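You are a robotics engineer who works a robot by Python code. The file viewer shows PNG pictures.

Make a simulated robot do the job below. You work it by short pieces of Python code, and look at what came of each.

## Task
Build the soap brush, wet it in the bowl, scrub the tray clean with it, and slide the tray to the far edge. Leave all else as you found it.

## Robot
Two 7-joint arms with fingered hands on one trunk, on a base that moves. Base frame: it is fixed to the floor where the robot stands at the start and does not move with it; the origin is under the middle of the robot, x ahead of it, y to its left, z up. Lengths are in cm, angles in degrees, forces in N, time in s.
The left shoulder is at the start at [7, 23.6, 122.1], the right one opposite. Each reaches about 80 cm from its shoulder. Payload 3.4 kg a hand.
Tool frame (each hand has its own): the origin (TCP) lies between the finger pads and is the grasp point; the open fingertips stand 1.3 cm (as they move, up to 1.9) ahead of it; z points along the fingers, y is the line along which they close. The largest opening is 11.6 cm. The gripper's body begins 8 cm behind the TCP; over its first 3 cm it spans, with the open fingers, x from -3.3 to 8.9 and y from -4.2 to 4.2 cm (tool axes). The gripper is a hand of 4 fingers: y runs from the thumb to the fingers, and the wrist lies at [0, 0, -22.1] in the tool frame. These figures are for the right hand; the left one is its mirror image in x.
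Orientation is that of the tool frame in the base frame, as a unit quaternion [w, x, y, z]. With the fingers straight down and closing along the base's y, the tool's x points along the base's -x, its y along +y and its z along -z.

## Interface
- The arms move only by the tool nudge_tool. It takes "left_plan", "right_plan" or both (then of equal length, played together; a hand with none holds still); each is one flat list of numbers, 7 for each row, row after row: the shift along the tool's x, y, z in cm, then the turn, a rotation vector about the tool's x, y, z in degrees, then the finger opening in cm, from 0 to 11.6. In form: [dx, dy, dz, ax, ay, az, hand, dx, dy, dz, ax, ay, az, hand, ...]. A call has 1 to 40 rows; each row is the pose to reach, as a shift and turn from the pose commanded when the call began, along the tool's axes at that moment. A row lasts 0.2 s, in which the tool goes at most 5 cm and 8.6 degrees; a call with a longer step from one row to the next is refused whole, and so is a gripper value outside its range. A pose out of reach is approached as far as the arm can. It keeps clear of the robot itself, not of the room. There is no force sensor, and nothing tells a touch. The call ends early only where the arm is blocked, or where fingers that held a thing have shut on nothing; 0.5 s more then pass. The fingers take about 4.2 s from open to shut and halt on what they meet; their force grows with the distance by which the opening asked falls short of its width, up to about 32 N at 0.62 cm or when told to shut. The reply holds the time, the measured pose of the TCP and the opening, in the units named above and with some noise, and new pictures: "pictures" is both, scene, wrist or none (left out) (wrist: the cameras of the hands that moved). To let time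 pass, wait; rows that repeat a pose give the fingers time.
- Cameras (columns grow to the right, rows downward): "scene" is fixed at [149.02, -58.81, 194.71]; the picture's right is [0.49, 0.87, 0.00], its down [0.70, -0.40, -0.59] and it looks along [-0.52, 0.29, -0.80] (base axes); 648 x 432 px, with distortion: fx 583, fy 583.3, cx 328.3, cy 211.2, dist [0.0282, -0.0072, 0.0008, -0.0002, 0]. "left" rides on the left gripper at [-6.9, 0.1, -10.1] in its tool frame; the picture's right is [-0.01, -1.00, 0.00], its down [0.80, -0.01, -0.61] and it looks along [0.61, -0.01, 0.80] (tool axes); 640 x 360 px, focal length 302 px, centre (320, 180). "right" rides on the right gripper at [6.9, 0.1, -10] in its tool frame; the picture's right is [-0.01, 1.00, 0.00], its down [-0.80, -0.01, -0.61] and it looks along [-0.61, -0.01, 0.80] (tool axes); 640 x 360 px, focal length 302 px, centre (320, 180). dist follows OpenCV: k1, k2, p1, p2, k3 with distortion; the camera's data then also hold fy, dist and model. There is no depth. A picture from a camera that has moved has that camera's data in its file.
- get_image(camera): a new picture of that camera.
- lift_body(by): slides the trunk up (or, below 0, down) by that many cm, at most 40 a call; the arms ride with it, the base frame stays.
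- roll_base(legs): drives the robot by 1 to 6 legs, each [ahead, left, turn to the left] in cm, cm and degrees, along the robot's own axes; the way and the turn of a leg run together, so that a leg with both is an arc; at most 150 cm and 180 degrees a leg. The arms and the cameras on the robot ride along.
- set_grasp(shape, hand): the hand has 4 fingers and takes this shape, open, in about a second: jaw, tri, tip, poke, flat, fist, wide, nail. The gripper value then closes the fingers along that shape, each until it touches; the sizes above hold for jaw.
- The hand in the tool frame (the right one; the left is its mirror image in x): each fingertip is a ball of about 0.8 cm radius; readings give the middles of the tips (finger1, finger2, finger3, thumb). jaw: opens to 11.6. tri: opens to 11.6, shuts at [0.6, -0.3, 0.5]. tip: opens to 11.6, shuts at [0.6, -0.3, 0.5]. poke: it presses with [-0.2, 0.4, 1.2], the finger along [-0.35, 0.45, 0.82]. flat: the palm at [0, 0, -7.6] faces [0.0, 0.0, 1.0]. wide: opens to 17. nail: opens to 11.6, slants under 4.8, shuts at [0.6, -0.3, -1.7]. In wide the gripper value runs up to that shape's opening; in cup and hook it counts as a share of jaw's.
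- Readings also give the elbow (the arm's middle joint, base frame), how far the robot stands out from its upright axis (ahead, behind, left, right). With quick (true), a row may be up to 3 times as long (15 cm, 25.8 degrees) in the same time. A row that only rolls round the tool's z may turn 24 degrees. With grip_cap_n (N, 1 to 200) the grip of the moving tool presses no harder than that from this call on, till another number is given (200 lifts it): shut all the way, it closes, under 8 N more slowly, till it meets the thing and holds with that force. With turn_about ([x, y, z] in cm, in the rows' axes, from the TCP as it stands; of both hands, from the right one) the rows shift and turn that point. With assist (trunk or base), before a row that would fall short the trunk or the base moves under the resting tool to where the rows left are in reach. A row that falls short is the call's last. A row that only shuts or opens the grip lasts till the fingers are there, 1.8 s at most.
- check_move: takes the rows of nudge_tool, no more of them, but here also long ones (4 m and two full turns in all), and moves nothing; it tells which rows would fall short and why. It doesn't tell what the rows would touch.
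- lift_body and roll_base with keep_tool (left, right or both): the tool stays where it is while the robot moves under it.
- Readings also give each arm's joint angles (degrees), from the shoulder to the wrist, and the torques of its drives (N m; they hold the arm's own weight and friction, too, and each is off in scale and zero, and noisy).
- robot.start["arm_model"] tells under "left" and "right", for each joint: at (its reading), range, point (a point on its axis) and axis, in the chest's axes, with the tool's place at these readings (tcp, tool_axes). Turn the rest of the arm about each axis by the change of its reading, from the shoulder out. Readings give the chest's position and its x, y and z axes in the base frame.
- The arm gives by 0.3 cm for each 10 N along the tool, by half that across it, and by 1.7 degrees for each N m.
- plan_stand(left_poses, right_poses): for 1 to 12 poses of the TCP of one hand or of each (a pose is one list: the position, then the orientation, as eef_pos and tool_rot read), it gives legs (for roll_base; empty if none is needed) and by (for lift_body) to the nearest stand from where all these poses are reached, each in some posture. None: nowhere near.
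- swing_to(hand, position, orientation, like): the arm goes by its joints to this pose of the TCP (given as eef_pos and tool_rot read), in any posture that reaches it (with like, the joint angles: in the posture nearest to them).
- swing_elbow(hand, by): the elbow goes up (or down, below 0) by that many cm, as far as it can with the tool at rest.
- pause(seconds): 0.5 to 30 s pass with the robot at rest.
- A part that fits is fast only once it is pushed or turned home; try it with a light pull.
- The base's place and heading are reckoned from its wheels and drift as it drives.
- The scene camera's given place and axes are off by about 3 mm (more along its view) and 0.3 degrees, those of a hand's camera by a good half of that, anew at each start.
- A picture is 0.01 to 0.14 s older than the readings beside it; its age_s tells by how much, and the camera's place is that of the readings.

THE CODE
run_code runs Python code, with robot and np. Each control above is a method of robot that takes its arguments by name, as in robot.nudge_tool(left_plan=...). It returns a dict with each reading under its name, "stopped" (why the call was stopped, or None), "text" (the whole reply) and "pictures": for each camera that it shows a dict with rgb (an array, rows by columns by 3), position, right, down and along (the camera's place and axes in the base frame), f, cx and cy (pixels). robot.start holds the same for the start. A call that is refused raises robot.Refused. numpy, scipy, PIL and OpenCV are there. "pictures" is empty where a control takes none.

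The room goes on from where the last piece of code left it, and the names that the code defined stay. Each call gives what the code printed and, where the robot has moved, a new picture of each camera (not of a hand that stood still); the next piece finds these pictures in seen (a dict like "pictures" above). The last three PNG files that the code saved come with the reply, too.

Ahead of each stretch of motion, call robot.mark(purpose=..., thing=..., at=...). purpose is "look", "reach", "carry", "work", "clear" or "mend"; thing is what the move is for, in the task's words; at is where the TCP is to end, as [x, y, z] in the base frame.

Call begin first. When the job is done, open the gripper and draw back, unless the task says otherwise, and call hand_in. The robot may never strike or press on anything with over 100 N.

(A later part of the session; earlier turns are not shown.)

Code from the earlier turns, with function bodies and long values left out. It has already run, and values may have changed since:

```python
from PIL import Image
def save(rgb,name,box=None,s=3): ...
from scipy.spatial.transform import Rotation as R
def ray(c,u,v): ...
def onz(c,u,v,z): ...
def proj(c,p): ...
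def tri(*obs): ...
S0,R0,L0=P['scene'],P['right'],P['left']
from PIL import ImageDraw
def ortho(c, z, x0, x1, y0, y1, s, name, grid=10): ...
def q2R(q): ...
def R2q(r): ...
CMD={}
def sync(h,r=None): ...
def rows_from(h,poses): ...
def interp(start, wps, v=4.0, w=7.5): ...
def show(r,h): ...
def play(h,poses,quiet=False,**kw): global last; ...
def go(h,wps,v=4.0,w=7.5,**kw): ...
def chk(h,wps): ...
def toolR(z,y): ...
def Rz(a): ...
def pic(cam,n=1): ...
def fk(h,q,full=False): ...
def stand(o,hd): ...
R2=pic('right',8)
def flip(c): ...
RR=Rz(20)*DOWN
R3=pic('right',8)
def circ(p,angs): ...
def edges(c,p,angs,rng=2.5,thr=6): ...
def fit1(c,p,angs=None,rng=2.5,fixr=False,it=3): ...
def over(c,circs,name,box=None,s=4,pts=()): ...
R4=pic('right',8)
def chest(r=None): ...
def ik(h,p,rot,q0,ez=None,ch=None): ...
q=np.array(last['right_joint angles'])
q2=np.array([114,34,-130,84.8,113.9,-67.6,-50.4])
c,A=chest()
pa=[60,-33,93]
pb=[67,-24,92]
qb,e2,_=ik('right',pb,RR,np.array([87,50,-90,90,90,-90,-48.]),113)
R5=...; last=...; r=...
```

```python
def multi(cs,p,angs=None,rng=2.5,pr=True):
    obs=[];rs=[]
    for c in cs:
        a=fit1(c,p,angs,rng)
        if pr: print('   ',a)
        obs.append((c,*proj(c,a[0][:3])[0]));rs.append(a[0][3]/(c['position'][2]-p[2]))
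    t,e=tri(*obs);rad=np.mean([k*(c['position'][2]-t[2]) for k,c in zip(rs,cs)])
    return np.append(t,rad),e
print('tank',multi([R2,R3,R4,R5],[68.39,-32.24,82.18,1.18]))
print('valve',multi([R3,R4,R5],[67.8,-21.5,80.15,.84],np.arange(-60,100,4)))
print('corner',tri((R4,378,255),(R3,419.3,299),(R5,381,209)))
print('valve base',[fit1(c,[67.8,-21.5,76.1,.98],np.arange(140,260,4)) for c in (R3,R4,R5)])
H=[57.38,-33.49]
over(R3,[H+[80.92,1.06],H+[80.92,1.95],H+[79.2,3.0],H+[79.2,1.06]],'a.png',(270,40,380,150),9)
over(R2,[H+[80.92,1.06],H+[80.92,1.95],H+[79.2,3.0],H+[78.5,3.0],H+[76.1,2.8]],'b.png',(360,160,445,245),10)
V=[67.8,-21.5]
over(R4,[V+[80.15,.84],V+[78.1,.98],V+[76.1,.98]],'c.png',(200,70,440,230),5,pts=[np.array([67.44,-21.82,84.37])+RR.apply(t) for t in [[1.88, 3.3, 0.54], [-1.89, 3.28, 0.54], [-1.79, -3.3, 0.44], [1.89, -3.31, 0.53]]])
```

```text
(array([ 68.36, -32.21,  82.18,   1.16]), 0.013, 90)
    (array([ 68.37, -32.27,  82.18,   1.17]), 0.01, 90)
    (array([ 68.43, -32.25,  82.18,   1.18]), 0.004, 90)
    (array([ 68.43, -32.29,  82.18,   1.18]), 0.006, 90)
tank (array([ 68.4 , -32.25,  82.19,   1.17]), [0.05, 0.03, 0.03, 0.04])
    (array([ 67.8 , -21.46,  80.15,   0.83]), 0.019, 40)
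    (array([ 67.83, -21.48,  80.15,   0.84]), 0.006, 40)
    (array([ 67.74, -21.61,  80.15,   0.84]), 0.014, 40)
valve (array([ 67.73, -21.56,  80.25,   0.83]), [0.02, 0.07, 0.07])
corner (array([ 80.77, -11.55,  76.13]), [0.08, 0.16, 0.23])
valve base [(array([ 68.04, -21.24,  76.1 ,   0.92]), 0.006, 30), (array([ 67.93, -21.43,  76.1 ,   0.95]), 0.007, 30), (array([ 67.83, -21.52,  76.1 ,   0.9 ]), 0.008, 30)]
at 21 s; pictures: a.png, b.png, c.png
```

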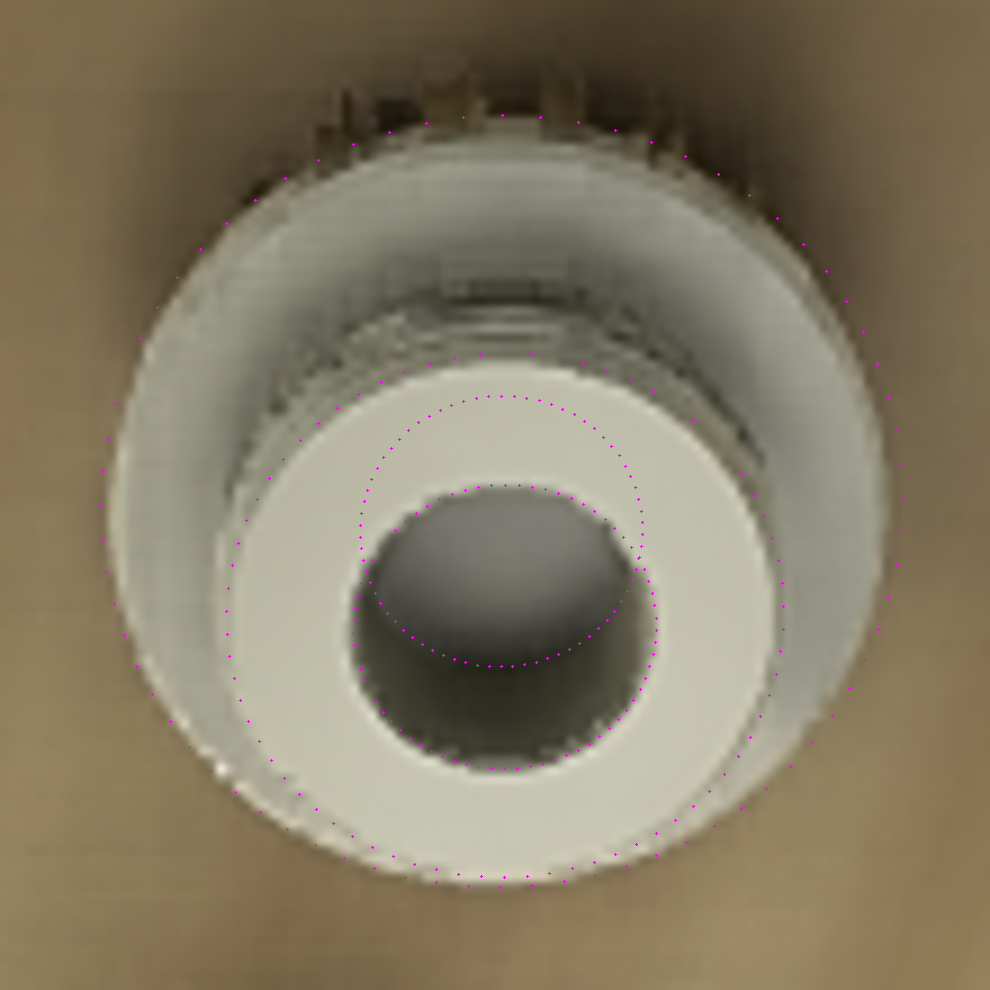

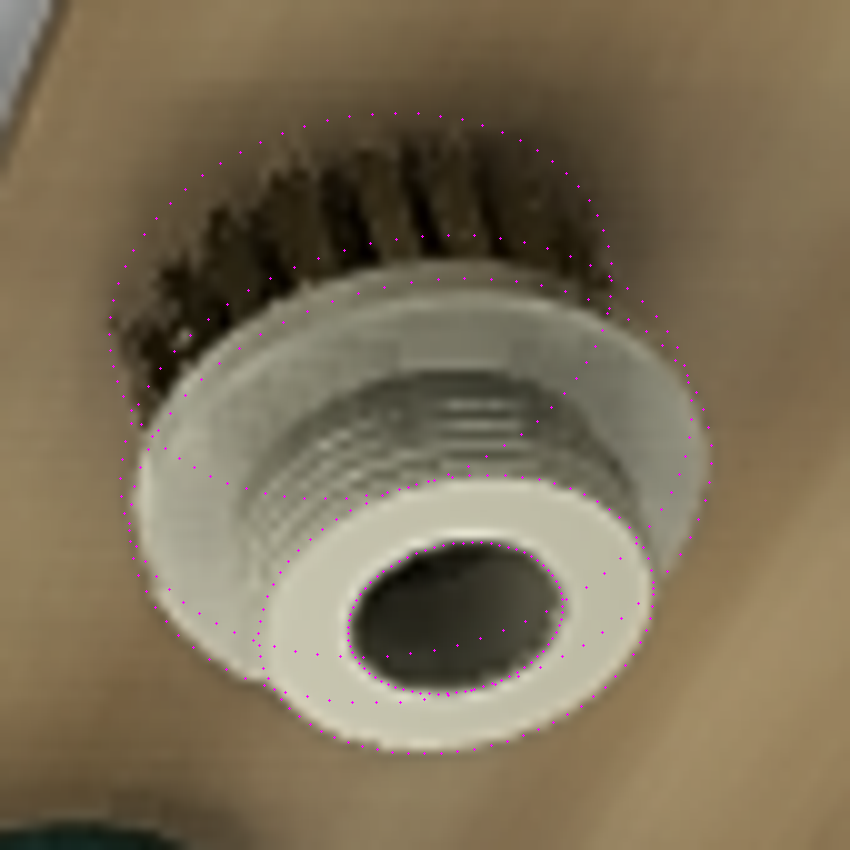

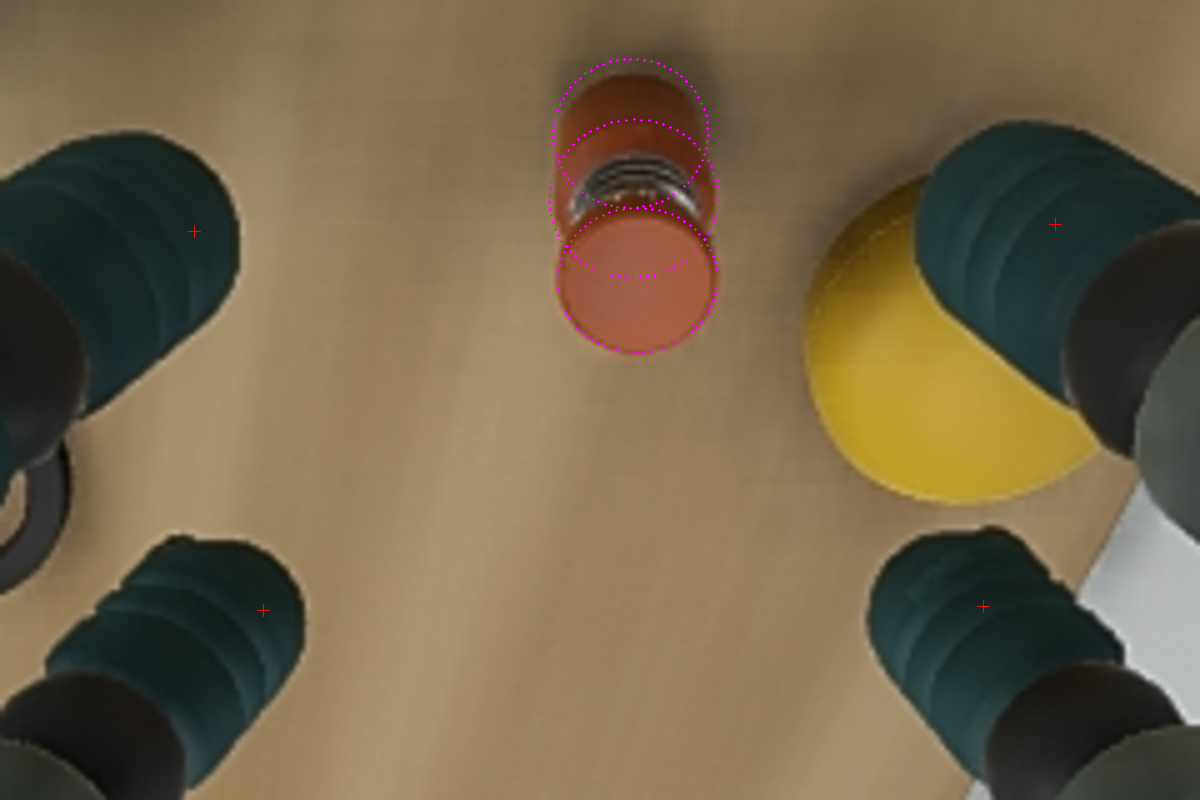

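```python
def tocam(c,r,h):
    Rt=q2R(r[h+'_tool_rot']).inv();d=dict(c);d['position']=Rt.apply(np.array(c['position'])-r[h+'_eef_pos'])
    for k in ('right','down','along'): d[k]=Rt.apply(c[k])
    return d
T5=tocam(R5,last,'right');T1=tocam(R0,robot.start,'right')
print(T5['position'],T1['position'],[np.round(T5[k],4).tolist() for k in ('right','down','along')],[np.round(T1[k],4).tolist() for k in ('right','down','along')])
T1['rgb']=R2['rgb']
def sil(c,ctr,rad):
    d=np.array(ctr)-c['position'];L=np.linalg.norm(d);d/=L
    a=np.cross(d,c['down']);a/=np.linalg.norm(a);b=np.cross(d,a);t=np.radians(np.arange(0,360,6))
    s=rad/L;return proj(c,c['position']+(d*np.sqrt(1-s*s))[None]+s*(np.cos(t)[:,None]*a+np.sin(t)[:,None]*b))
def tipsover(c,tips,off,name,box,s):
    c=dict(c);c['position']=c['position']+off
    im=Image.fromarray(np.clip(255*(c['rgb']/255.)**0.6,0,255).astype(np.uint8)).crop(box);im=im.resize((int(im.width*s),int(im.height*s)),Image.BICUBIC);d=ImageDraw.Draw(im)
    for t in tips:
        for u,v in (sil(c,t,0.8)+.5-np.array(box[:2]))*s: d.ellipse([u-1,v-1,u+1,v+1],fill=(255,0,255))
    im.save(name)
OFF=np.array([0,0.33,0.])
tipsover(T5,last['right_fingertips'],OFF,'a.png',(180,80,450,230),6)
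tipsover(T1,robot.start['right_fingertips'],OFF,'b.png',(90,80,550,230),3.5)
```

```text
[  6.95  -0.17 -10.11] [  7.02  -0.04 -10.07] [[-0.0082, 0.9999, -0.0005], [-0.7948, -0.0068, -0.6069], [-0.6069, -0.0046, 0.7948]] [[-0.0094, 0.9999, -0.0012], [-0.7938, -0.0082, -0.6083], [-0.6083, -0.0047, 0.7937]]
at 21 s; pictures: a.png, b.png
```

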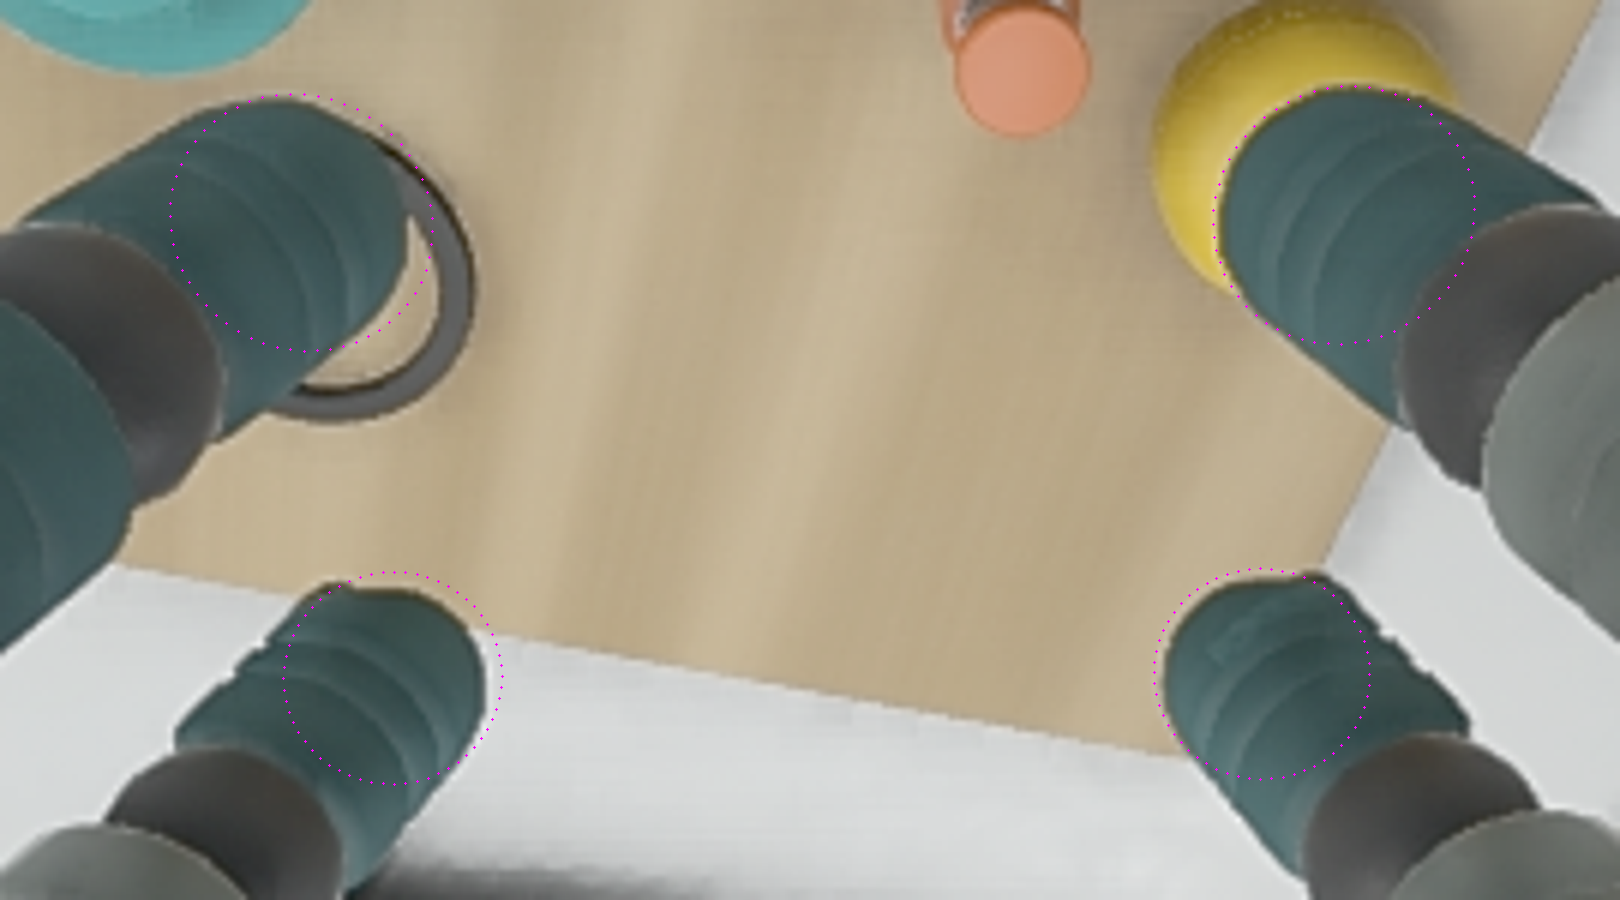

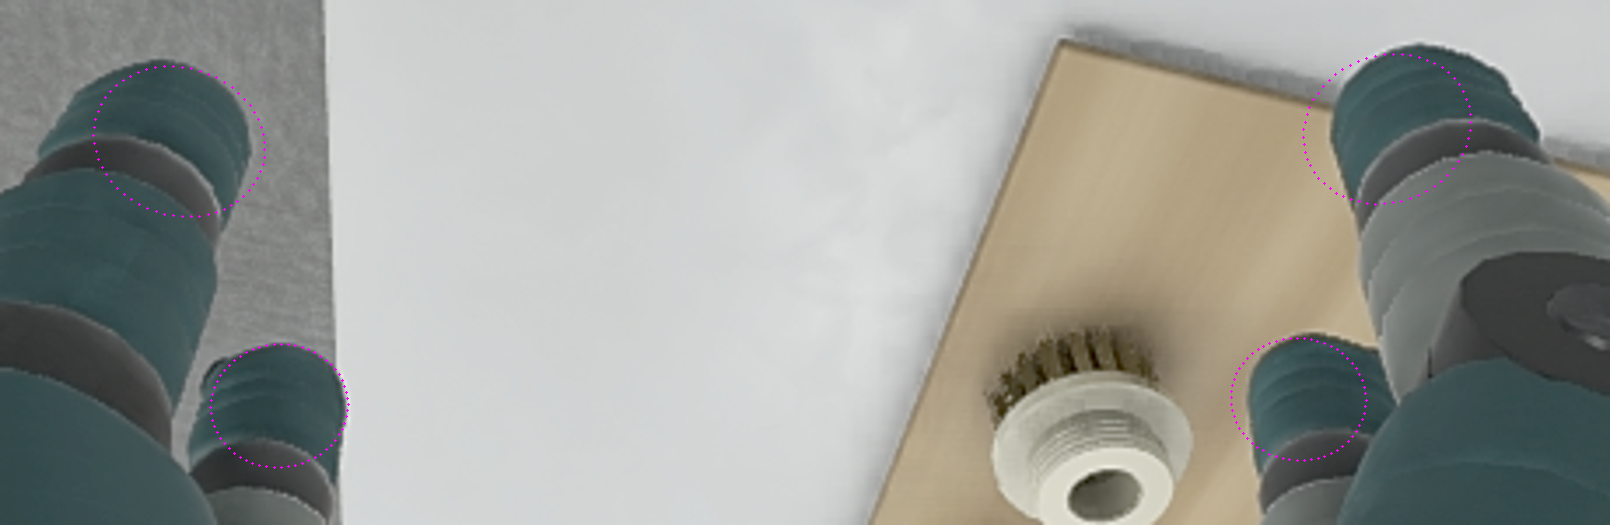

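```python
TC={'right':dict(position=np.array([6.9,0.21,-9.95]),f=301.8,cx=320.,cy=180.)}
for k in ('right','down','along'): TC['right'][k]=(T5[k]+T1[k])/2
GIVEN={'right':np.array([6.9,0.1,-10.0]),'left':np.array([-6.9,0.1,-10.1])}
def tcp_of(c,h='right'):
    # tool pose in the frame in which this picture measures things
    T=TC[h];Mc=np.stack([c[k] for k in ('right','down','along')],1);Mt=np.stack([T[k] for k in ('right','down','along')],1)
    Rt=R.from_matrix(Mc@Mt.T);return np.array(c['position'])-Rt.apply(T['position']),Rt
print('R5 tcp',tcp_of(R5)[0],'cmd',CMD['right'][0])
print('button',[fit1(c,list(onz(c,u,v,77.4))+[2.3],an,rng=4) for c,u,v,an in ((R4,393,138,np.arange(-110,30,4)),(R3,441,239,np.arange(-130,0,4)),(R5,397,105,np.arange(-170,-50,4)))])
V=np.array([67.8,-21.5,79.15])
tgt=V-RR.apply([1.89,0,0.53])+(CMD['right'][0]-tcp_of(R5)[0]);print(tgt)
robot.mark(purpose="reach",thing="valve of the soap brush",at=tgt.tolist())
r=go('right',[(tgt+[0,0,3.5],RR,3.2,2.5),(tgt,RR,3.2,1.2)]);print(r['right_fingertips'])
R6=pic('right',8);p6,r6=tcp_of(R6);print(p6,(RR.inv()*r6).as_rotvec(degrees=True))
a=fit1(R6,[67.8,-21.5,80.2,.83],np.arange(-60,100,4),rng=4);print(a,r6.inv().apply(a[0][:3]-p6))
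V2=[67.8,-21.5]
over(R6,[V2+[80.2,.83],V2+[78.3,.93],V2+[76.3,.93]],'a.png',(200,60,440,240),6)
```

```text
R5 tcp [ 67.05 -24.33  92.21] cmd [ 67. -24.  92.]
button [(array([ 68.13, -16.11,  77.4 ,   2.76]), 0.031, 33), (array([ 68.39, -16.29,  77.4 ,   2.5 ]), 0.034, 29), (array([ 68.2 , -16.9 ,  77.4 ,   2.06]), 0.01, 30)]
[ 69.52 -20.52  79.47]
t 22.9 stopped None right [ 69.46 -20.62  79.31] [0.0, -0.173, 0.985, -0.001] open 3.16 q [85.8, 35.4, -96.9, 75.0, 88.9, -80.0, -49.9] tau [13.79, 1.28, 5.84, 0.44, -0.09, 0.18, 0.03] elbow [51.76, -45.26, 107.08]
[[1.94, 2.43, 0.48], [-1.81, 2.39, 0.52], [-1.86, -2.41, 0.56], [1.93, -2.42, 0.45]]
[ 69.54 -20.68  79.67] [0.11 0.08 0.03]
(array([ 67.76, -21.44,  80.2 ,   0.83]), 0.003, 40) [ 1.93 -0.1  -0.53]
at 23 s; pictures: scene, right, a.png
```

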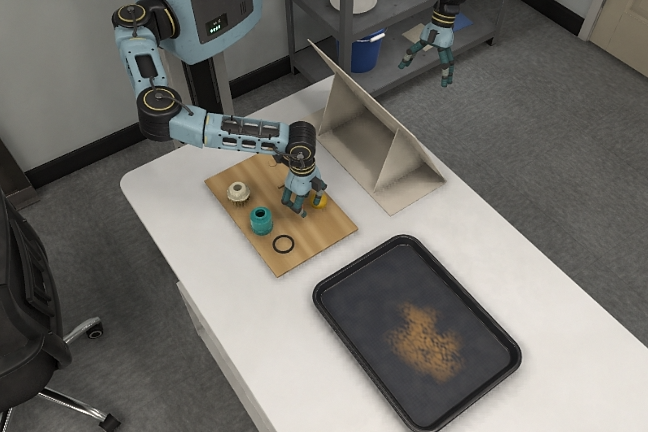

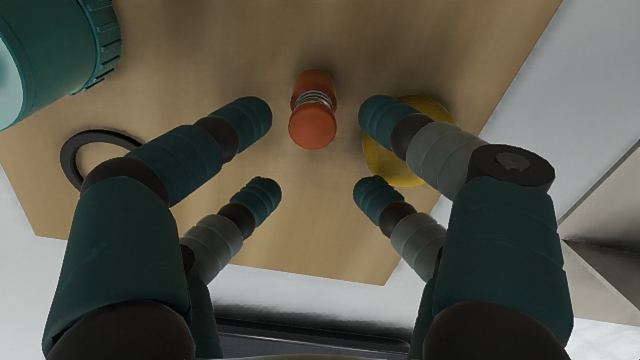

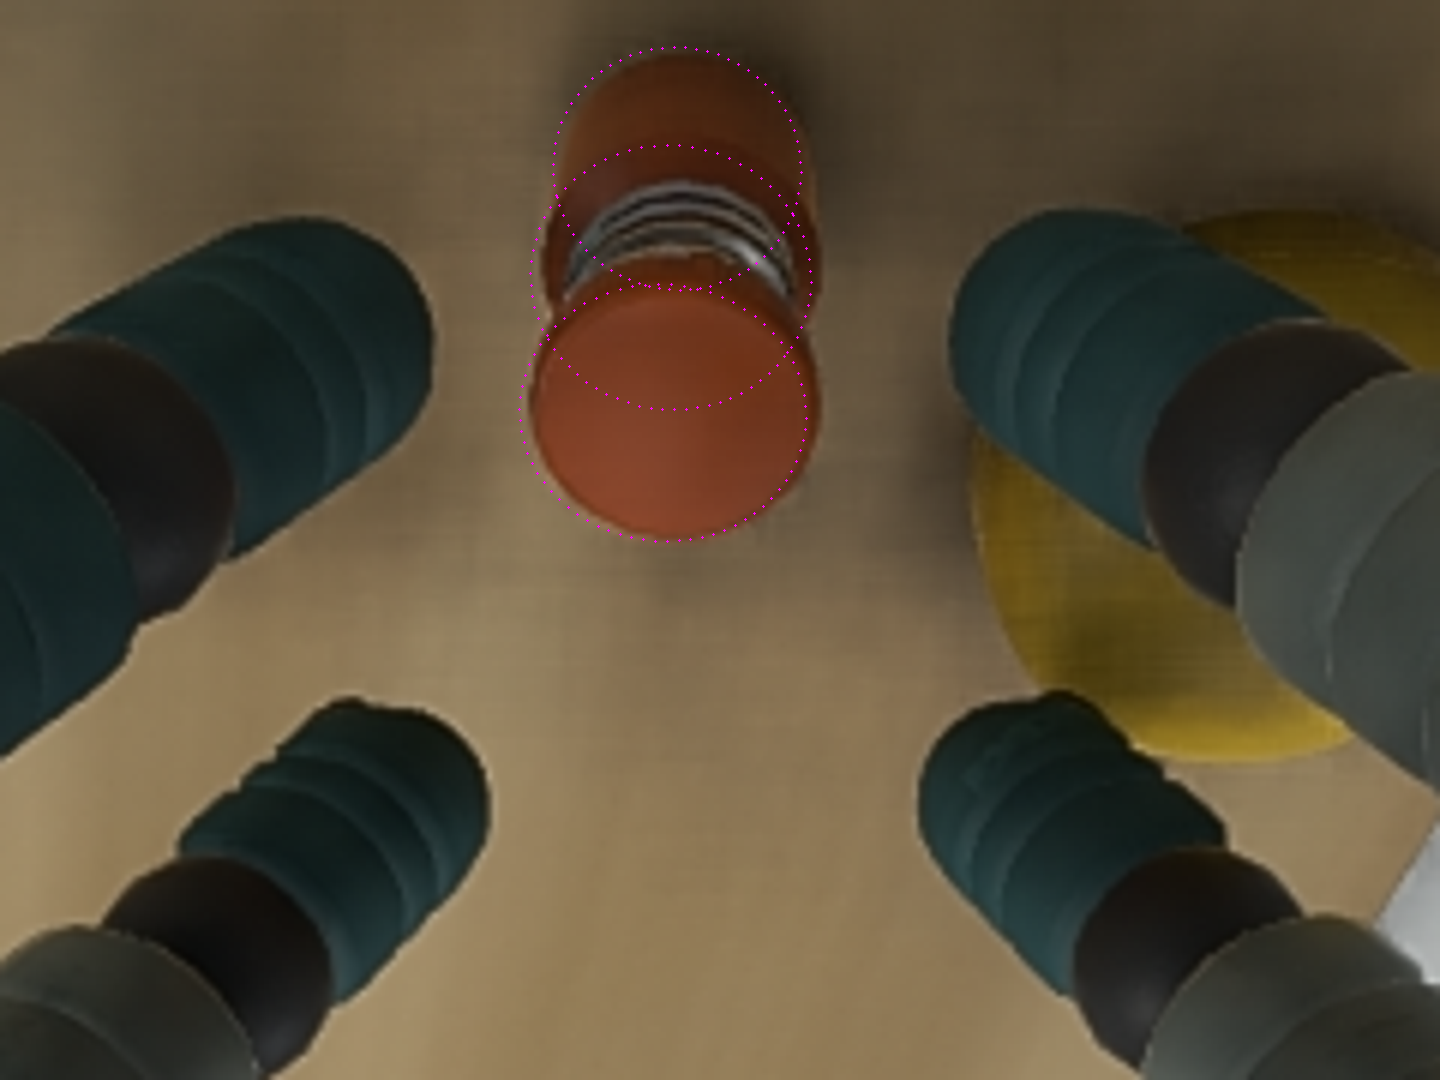

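```python
p=CMD['right'][0]+RR.apply([0.02,-0.1,0])
r=play('right',[(p,RR,2.6),(p,RR,0),(p,RR,0),(p,RR,0)],grip_cap_n=7);print(r['right_fingertips'])
R7=pic('right',8);p7,r7=tcp_of(R7);print(p7)
a=fit1(R7,[67.78,-21.46,80.2,.83],np.arange(-60,100,4),rng=4);print(a,r7.inv().apply(a[0][:3]-p7))
V2=list(a[0][:2])
over(R7,[V2+[80.2,.83],V2+[78.3,.93],V2+[76.3,.93]],'a.png',(200,60,440,240),6)
```

```text
t 25.2 stopped None right [ 69.55 -20.67  79.38] [0.001, -0.173, 0.985, -0.001] open 0.7 q [85.7, 35.6, -96.8, 75.0, 88.8, -79.9, -50.0] tau [14.2, 1.09, 5.83, 0.25, -0.01, 0.09, 0.02] elbow [51.67, -45.26, 107.12]
[[1.87, 1.31, 0.38], [-1.95, 0.48, 0.42], [-1.89, -0.59, 0.41], [1.82, -1.17, 0.39]]
[ 69.54 -20.91  79.59]
(array([ 67.77, -21.5 ,  80.2 ,   0.85]), 0.004, 40) [ 1.86  0.04 -0.61]
at 25 s; pictures: scene, right, a.png
```

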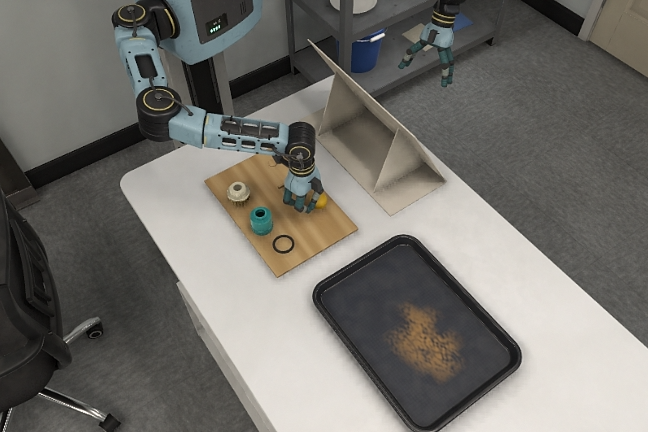

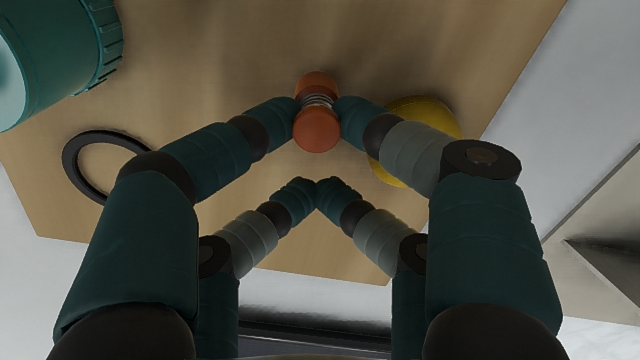

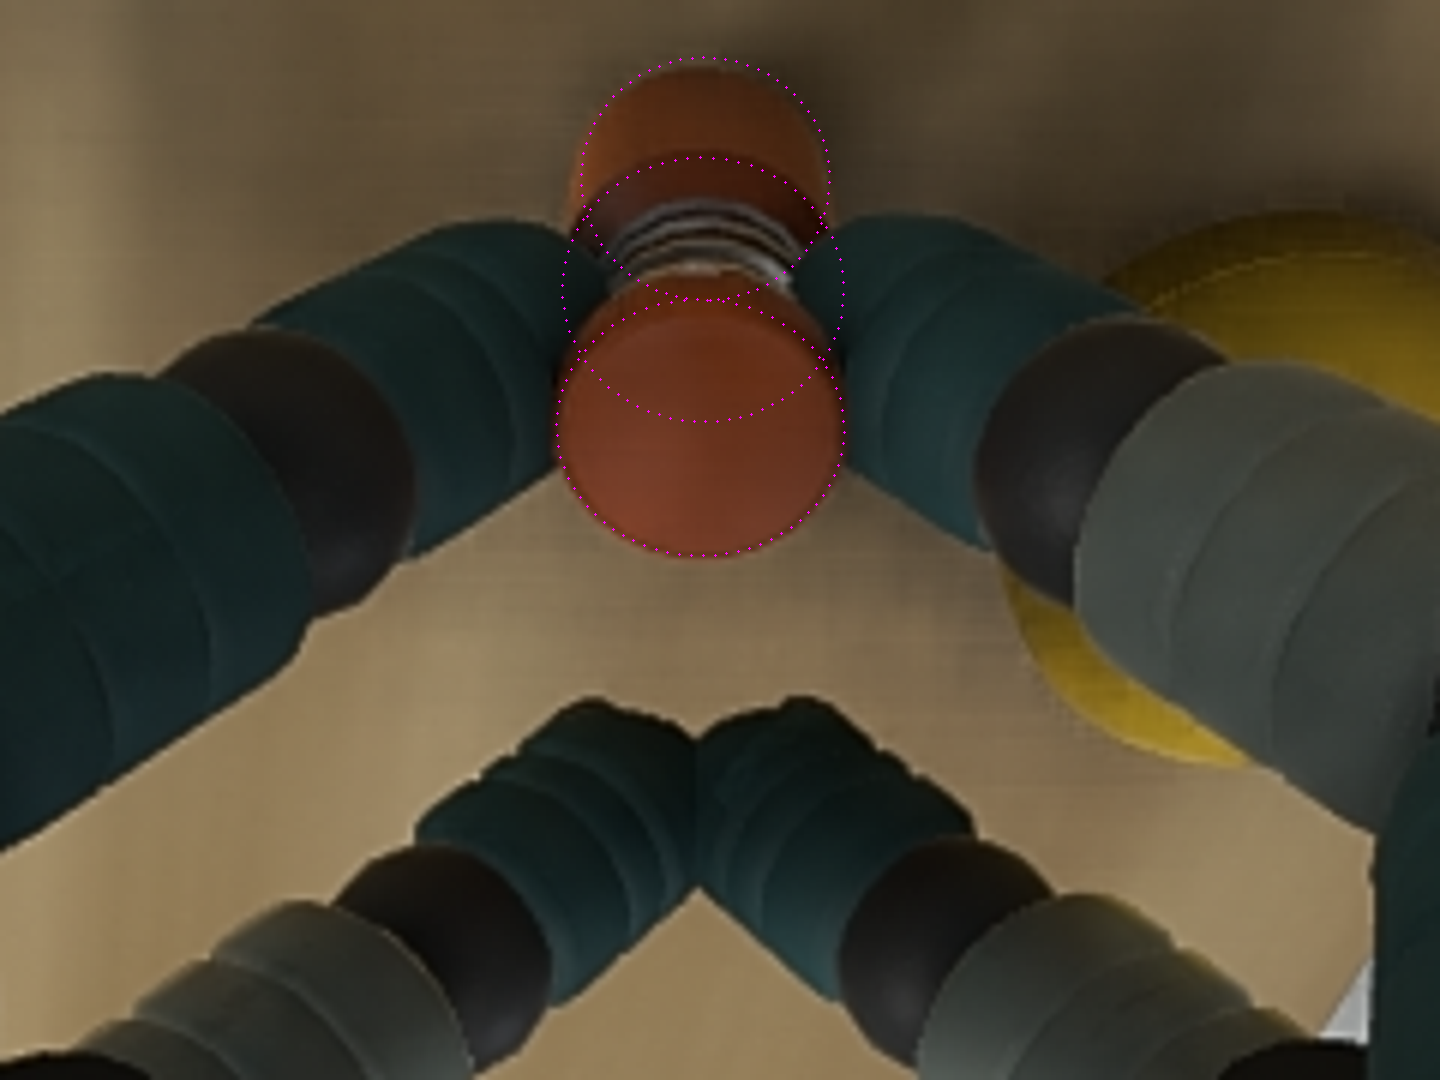

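```python
def smooth(start,wps,v=3.0,w=7.5,rad=2.0):
    # flowing path: corners are rounded
    ps=interp(start,wps,v=0.2,w=0.5)
    Pn=np.array([start[0]]+[p for p,_,_ in ps]);k=max(1,int(rad/0.2))
    ext=np.vstack([2*Pn[0]-Pn[min(k,len(Pn)-1):0:-1],Pn,2*Pn[-1]-Pn[-2:-2-k:-1]])
    k=min(k,len(Pn)-1)
    Ps=np.array([ext[i:i+2*k+1].mean(0) for i in range(len(Pn))])
    Rs=[start[1]]+[x[1] for x in ps];Gs=[start[2]]+[x[2] for x in ps]
    cost=np.cumsum([0]+[max(np.linalg.norm(Ps[i+1]-Ps[i])/v,np.degrees((Rs[i].inv()*Rs[i+1]).magnitude())/w) for i in range(len(Ps)-1)])
    n=int(np.ceil(cost[-1]));idx=[int(np.argmin(np.abs(cost-cost[-1]*i/n))) for i in range(1,n+1)];idx[-1]=len(Ps)-1
    return [(Ps[i],Rs[i],Gs[i]) for i in idx]
def flow(h,wps,v=3.0,w=7.5,rad=2.0,**kw): return play(h,smooth(CMD[h],wps,v,w,rad),**kw)
DC=np.array([-0.03,0.22,-0.17])  # commanded minus camera-frame TCP
HT=np.array([57.38,-33.49,80.92]);VB=np.array([1.86,0.0,3.25])
tgt=HT+[0,0,0.9]-RR.apply(VB)+DC
robot.mark(purpose="carry",thing="valve into the brush head",at=(tgt-[0,0,2.5]).tolist())
p=CMD['right'][0]
r=flow('right',[([p[0],p[1],85.5],RR,0),([tgt[0],tgt[1],85.7],RR,0),(tgt,RR,0)],v=2.0,rad=1.5)
R8=pic('right',8);p8,r8=tcp_of(R8);print(p8,CMD['right'][0]-p8,r['right_fingertips'])
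H=list(HT[:2]);vb=p8+r8.apply(VB);print(vb)
over(R8,[H+[80.92,1.06],H+[80.92,1.92],H+[79.25,2.9],list(vb)+[.93]],'a.png',(220,0,420,170),6)
```

```text
t 27.9 stopped None right [ 59.09 -32.63  85.  ] [0.002, -0.173, 0.985, 0.0] open 0.69 q [93.3, 69.9, -97.1, 117.3, 88.8, -85.6, -42.4] tau [9.59, 0.71, 5.74, 0.34, 0.07, 0.04, -0.01] elbow [44.37, -59.42, 109.48]
[ 59.24 -32.81  85.16] [-0.14  0.17 -0.26] [[1.87, 1.31, 0.38], [-1.95, 0.48, 0.42], [-1.89, -0.59, 0.41], [1.82, -1.17, 0.39]]
[ 57.5  -33.44  81.9 ]
at 28 s; pictures: scene, right, a.png
```

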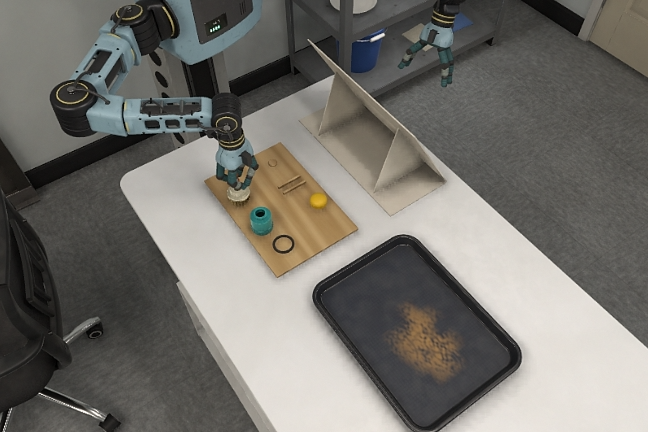

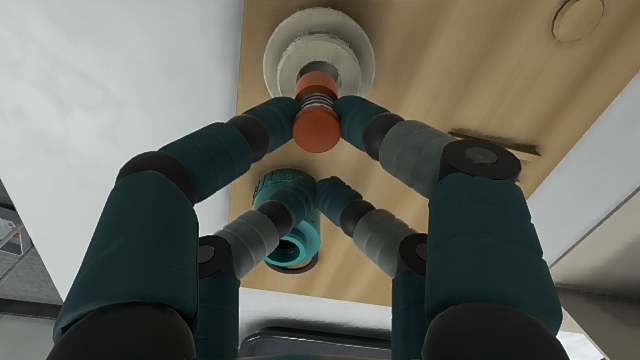

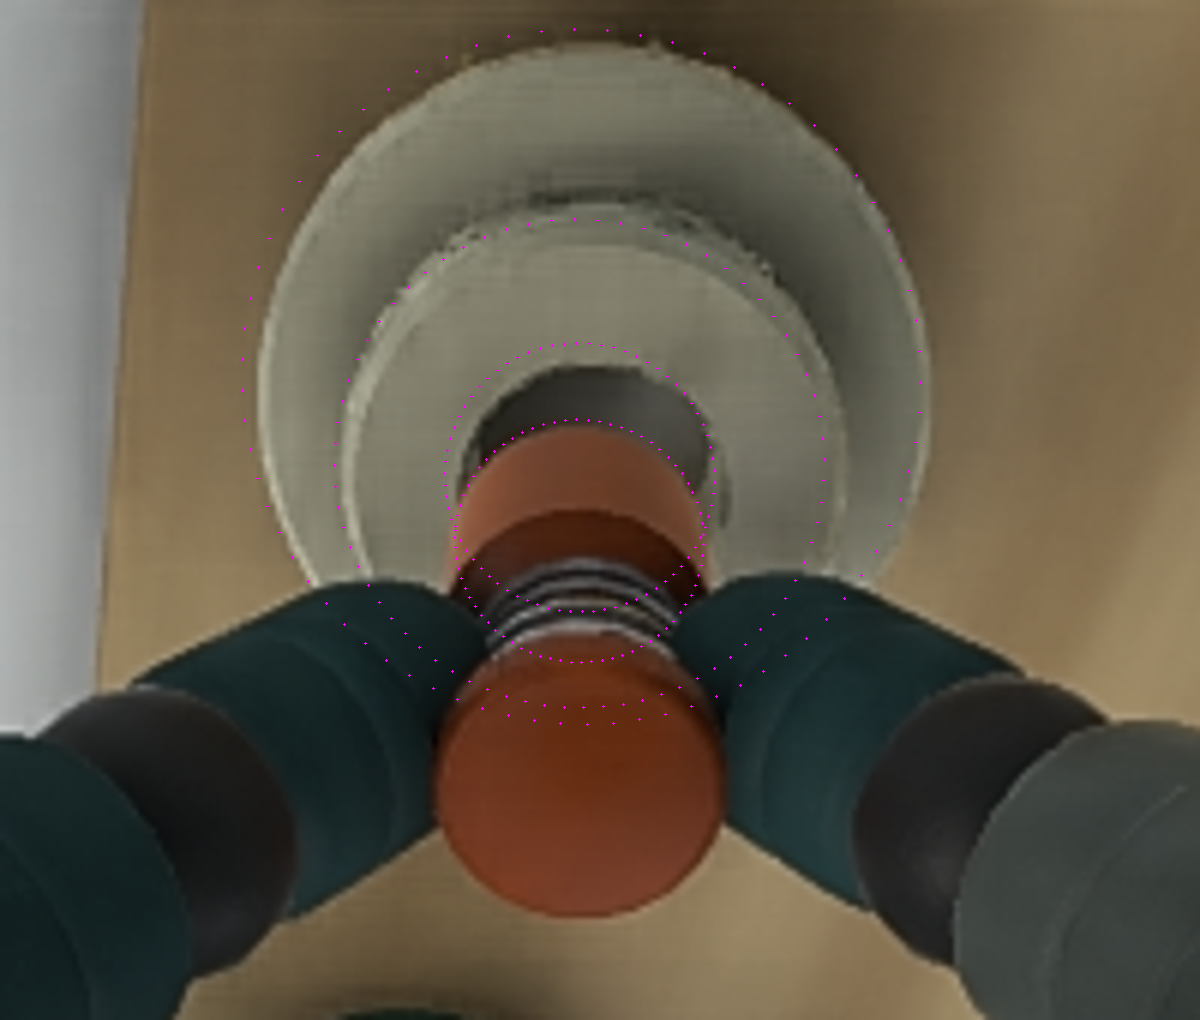

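```python
a=fit1(R8,[57.5,-33.33,80.92,1.05],np.arange(135,265,4),rng=2.5,fixr=True);print(a)
a2=fit1(R8,[57.5,-33.33,79.25,2.9],np.arange(100,300,4),rng=2.5);print(a2)
print(fit1(R3,[57.38,-33.49,79.25,2.9],np.r_[60:120:3,280:340:3],rng=2.5))
b=fit1(R8,list(vb)+[.93],np.arange(150,250,4),rng=2,fixr=True);print(b)
for z in (80.7,80.9,81.1):
    print(z,[fit1(c,[*onz(c,*proj(c,[57.4,-33.47,80.92] if c is not R8 else a[0][:3])[0],z),1.05],an,fixr=c is R8)[0] for c,an in ((R2,None),(R3,None),(R8,np.arange(135,265,4)))])
```

```text
(array([ 57.47, -33.35,  80.92,   1.05]), 0.017, 33)
(array([ 57.42, -33.36,  79.25,   2.87]), 0.013, 50)
(array([ 57.43, -33.5 ,  79.25,   2.9 ]), 0.009, 40)
(array([ 57.54, -33.43,  81.9 ,   0.93]), 0.004, 25)
80.7 [array([ 57.54, -33.33,  80.7 ,   1.06]), array([ 57.49, -33.47,  80.7 ,   1.08]), array([ 57.53, -33.33,  80.7 ,   1.05])]
80.9 [array([ 57.38, -33.47,  80.9 ,   1.05]), array([ 57.41, -33.5 ,  80.9 ,   1.07]), array([ 57.47, -33.34,  80.9 ,   1.05])]
81.1 [array([ 57.21, -33.61,  81.1 ,   1.04]), array([ 57.33, -33.53,  81.1 ,   1.06]), array([ 57.42, -33.36,  81.1 ,   1.05])]
at 28 s; pictures: none, as the robot has not moved
```

```python
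p=CMD['right'][0]+[-0.06,0.09,0]
r=go('right',[(p-[0,0,0.5],RR,0,0.5),(p-[0,0,2.5],RR,0,0.4)])
R9=pic('right',8);p9,r9=tcp_of(R9);print(p9,CMD['right'][0]-p9,r['right_fingertips'])
H=[57.43,-33.42]
over(R9,[H+[80.92,1.06],H+[80.92,1.92],H+[79.25,2.9]],'a.png',(220,10,420,180),6)
```

```text
t 29.8 stopped None right [ 59.06 -32.57  82.45] [0.001, -0.173, 0.985, 0.0] open 0.69 q [90.3, 69.5, -98.5, 116.9, 86.2, -82.5, -42.1] tau [8.54, 1.24, 5.83, 0.61, -0.03, 0.12, 0.05] elbow [44.56, -59.45, 108.86]
[ 59.   -32.86  82.61] [ 0.04  0.32 -0.21] [[1.87, 1.31, 0.38], [-1.95, 0.48, 0.42], [-1.89, -0.59, 0.41], [1.82, -1.17, 0.39]]
at 30 s; pictures: scene, right, a.png
```

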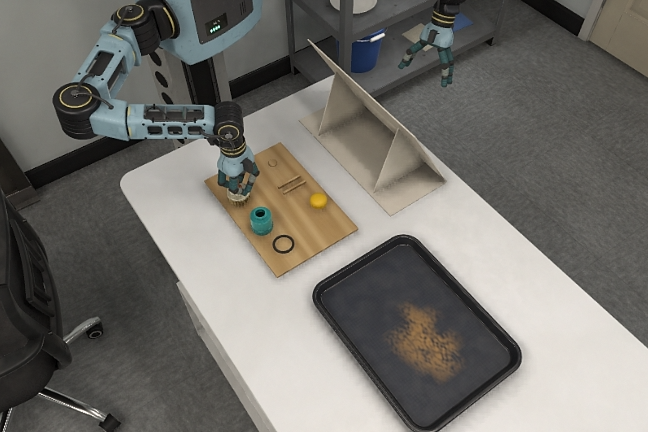

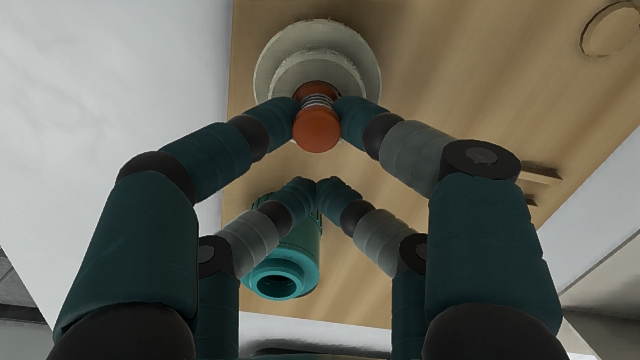

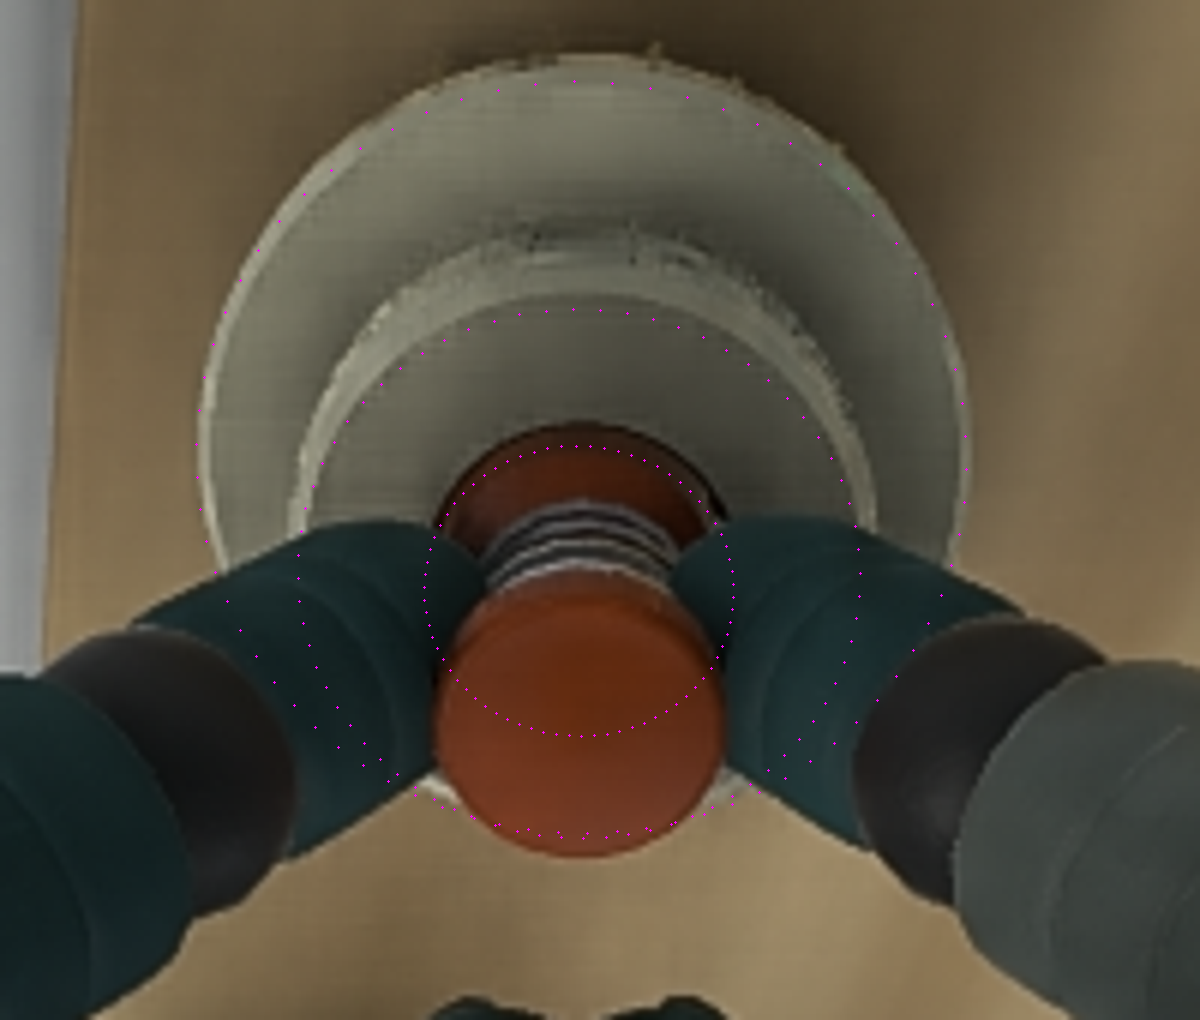

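```python
p=CMD['right'][0]-[0,0,0.25]
r=play('right',[(p,RR,0)])
robot.mark(purpose="clear",thing="valve",at=(p+[0,0,4]).tolist())
r=play('right',[(p,RR,3.2)]);print(r['right_fingertips'])
R10=pic('right',8);p10,r10=tcp_of(R10);print(p10,CMD['right'][0]-p10)
a=fit1(R10,[57.33,-33.45,83.1,.83],np.arange(-60,100,4),rng=5);print(a)
print(fit1(R10,[57.35,-33.45,79.25,2.9],np.arange(100,300,4),rng=4))
save(R10['rgb'],'a.png',(220,10,420,180),6)
G=list(onz(R6,108,167,76.6)[:2]);print(G)
over(R6,[G+[76.6,2.65],G+[76.6,2.15]],'b.png',(40,110,170,220),9)
over(R5,[G+[76.6,2.65],G+[76.6,2.15]],'c.png',(200,90,280,160),12)
```

```text
t 30.4 stopped None right [ 58.92 -32.44  82.23] [0.001, -0.173, 0.985, 0.0] open 0.69 q [90.1, 69.2, -98.6, 116.7, 86.0, -82.3, -42.0] tau [7.61, 0.17, 5.07, 0.48, 0.09, 0.15, 0.01] elbow [44.83, -59.25, 108.78]
t 31.7 stopped None right [ 58.96 -32.49  82.18] [0.001, -0.173, 0.985, 0.0] open 3.32 q [90.0, 69.3, -98.6, 116.7, 86.0, -82.2, -42.1] tau [9.21, 0.63, 5.97, 0.5, -0.01, 0.08, 0.02] elbow [44.92, -59.56, 108.81]
[[1.96, 2.37, 0.48], [-1.93, 2.32, 0.4], [-1.91, -2.38, 0.4], [1.89, -2.44, 0.38]]
[ 59.11 -32.86  82.34] [-0.07  0.32 -0.19]
(array([ 57.34, -33.44,  83.1 ,   0.84]), 0.004, 40)
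(array([ 57.27, -33.45,  79.25,   2.86]), 0.012, 44)
[np.float64(75.28339764918574), np.float64(-30.32464083175574)]
at 32 s; pictures: scene, right, a.png, b.png, c.png
```

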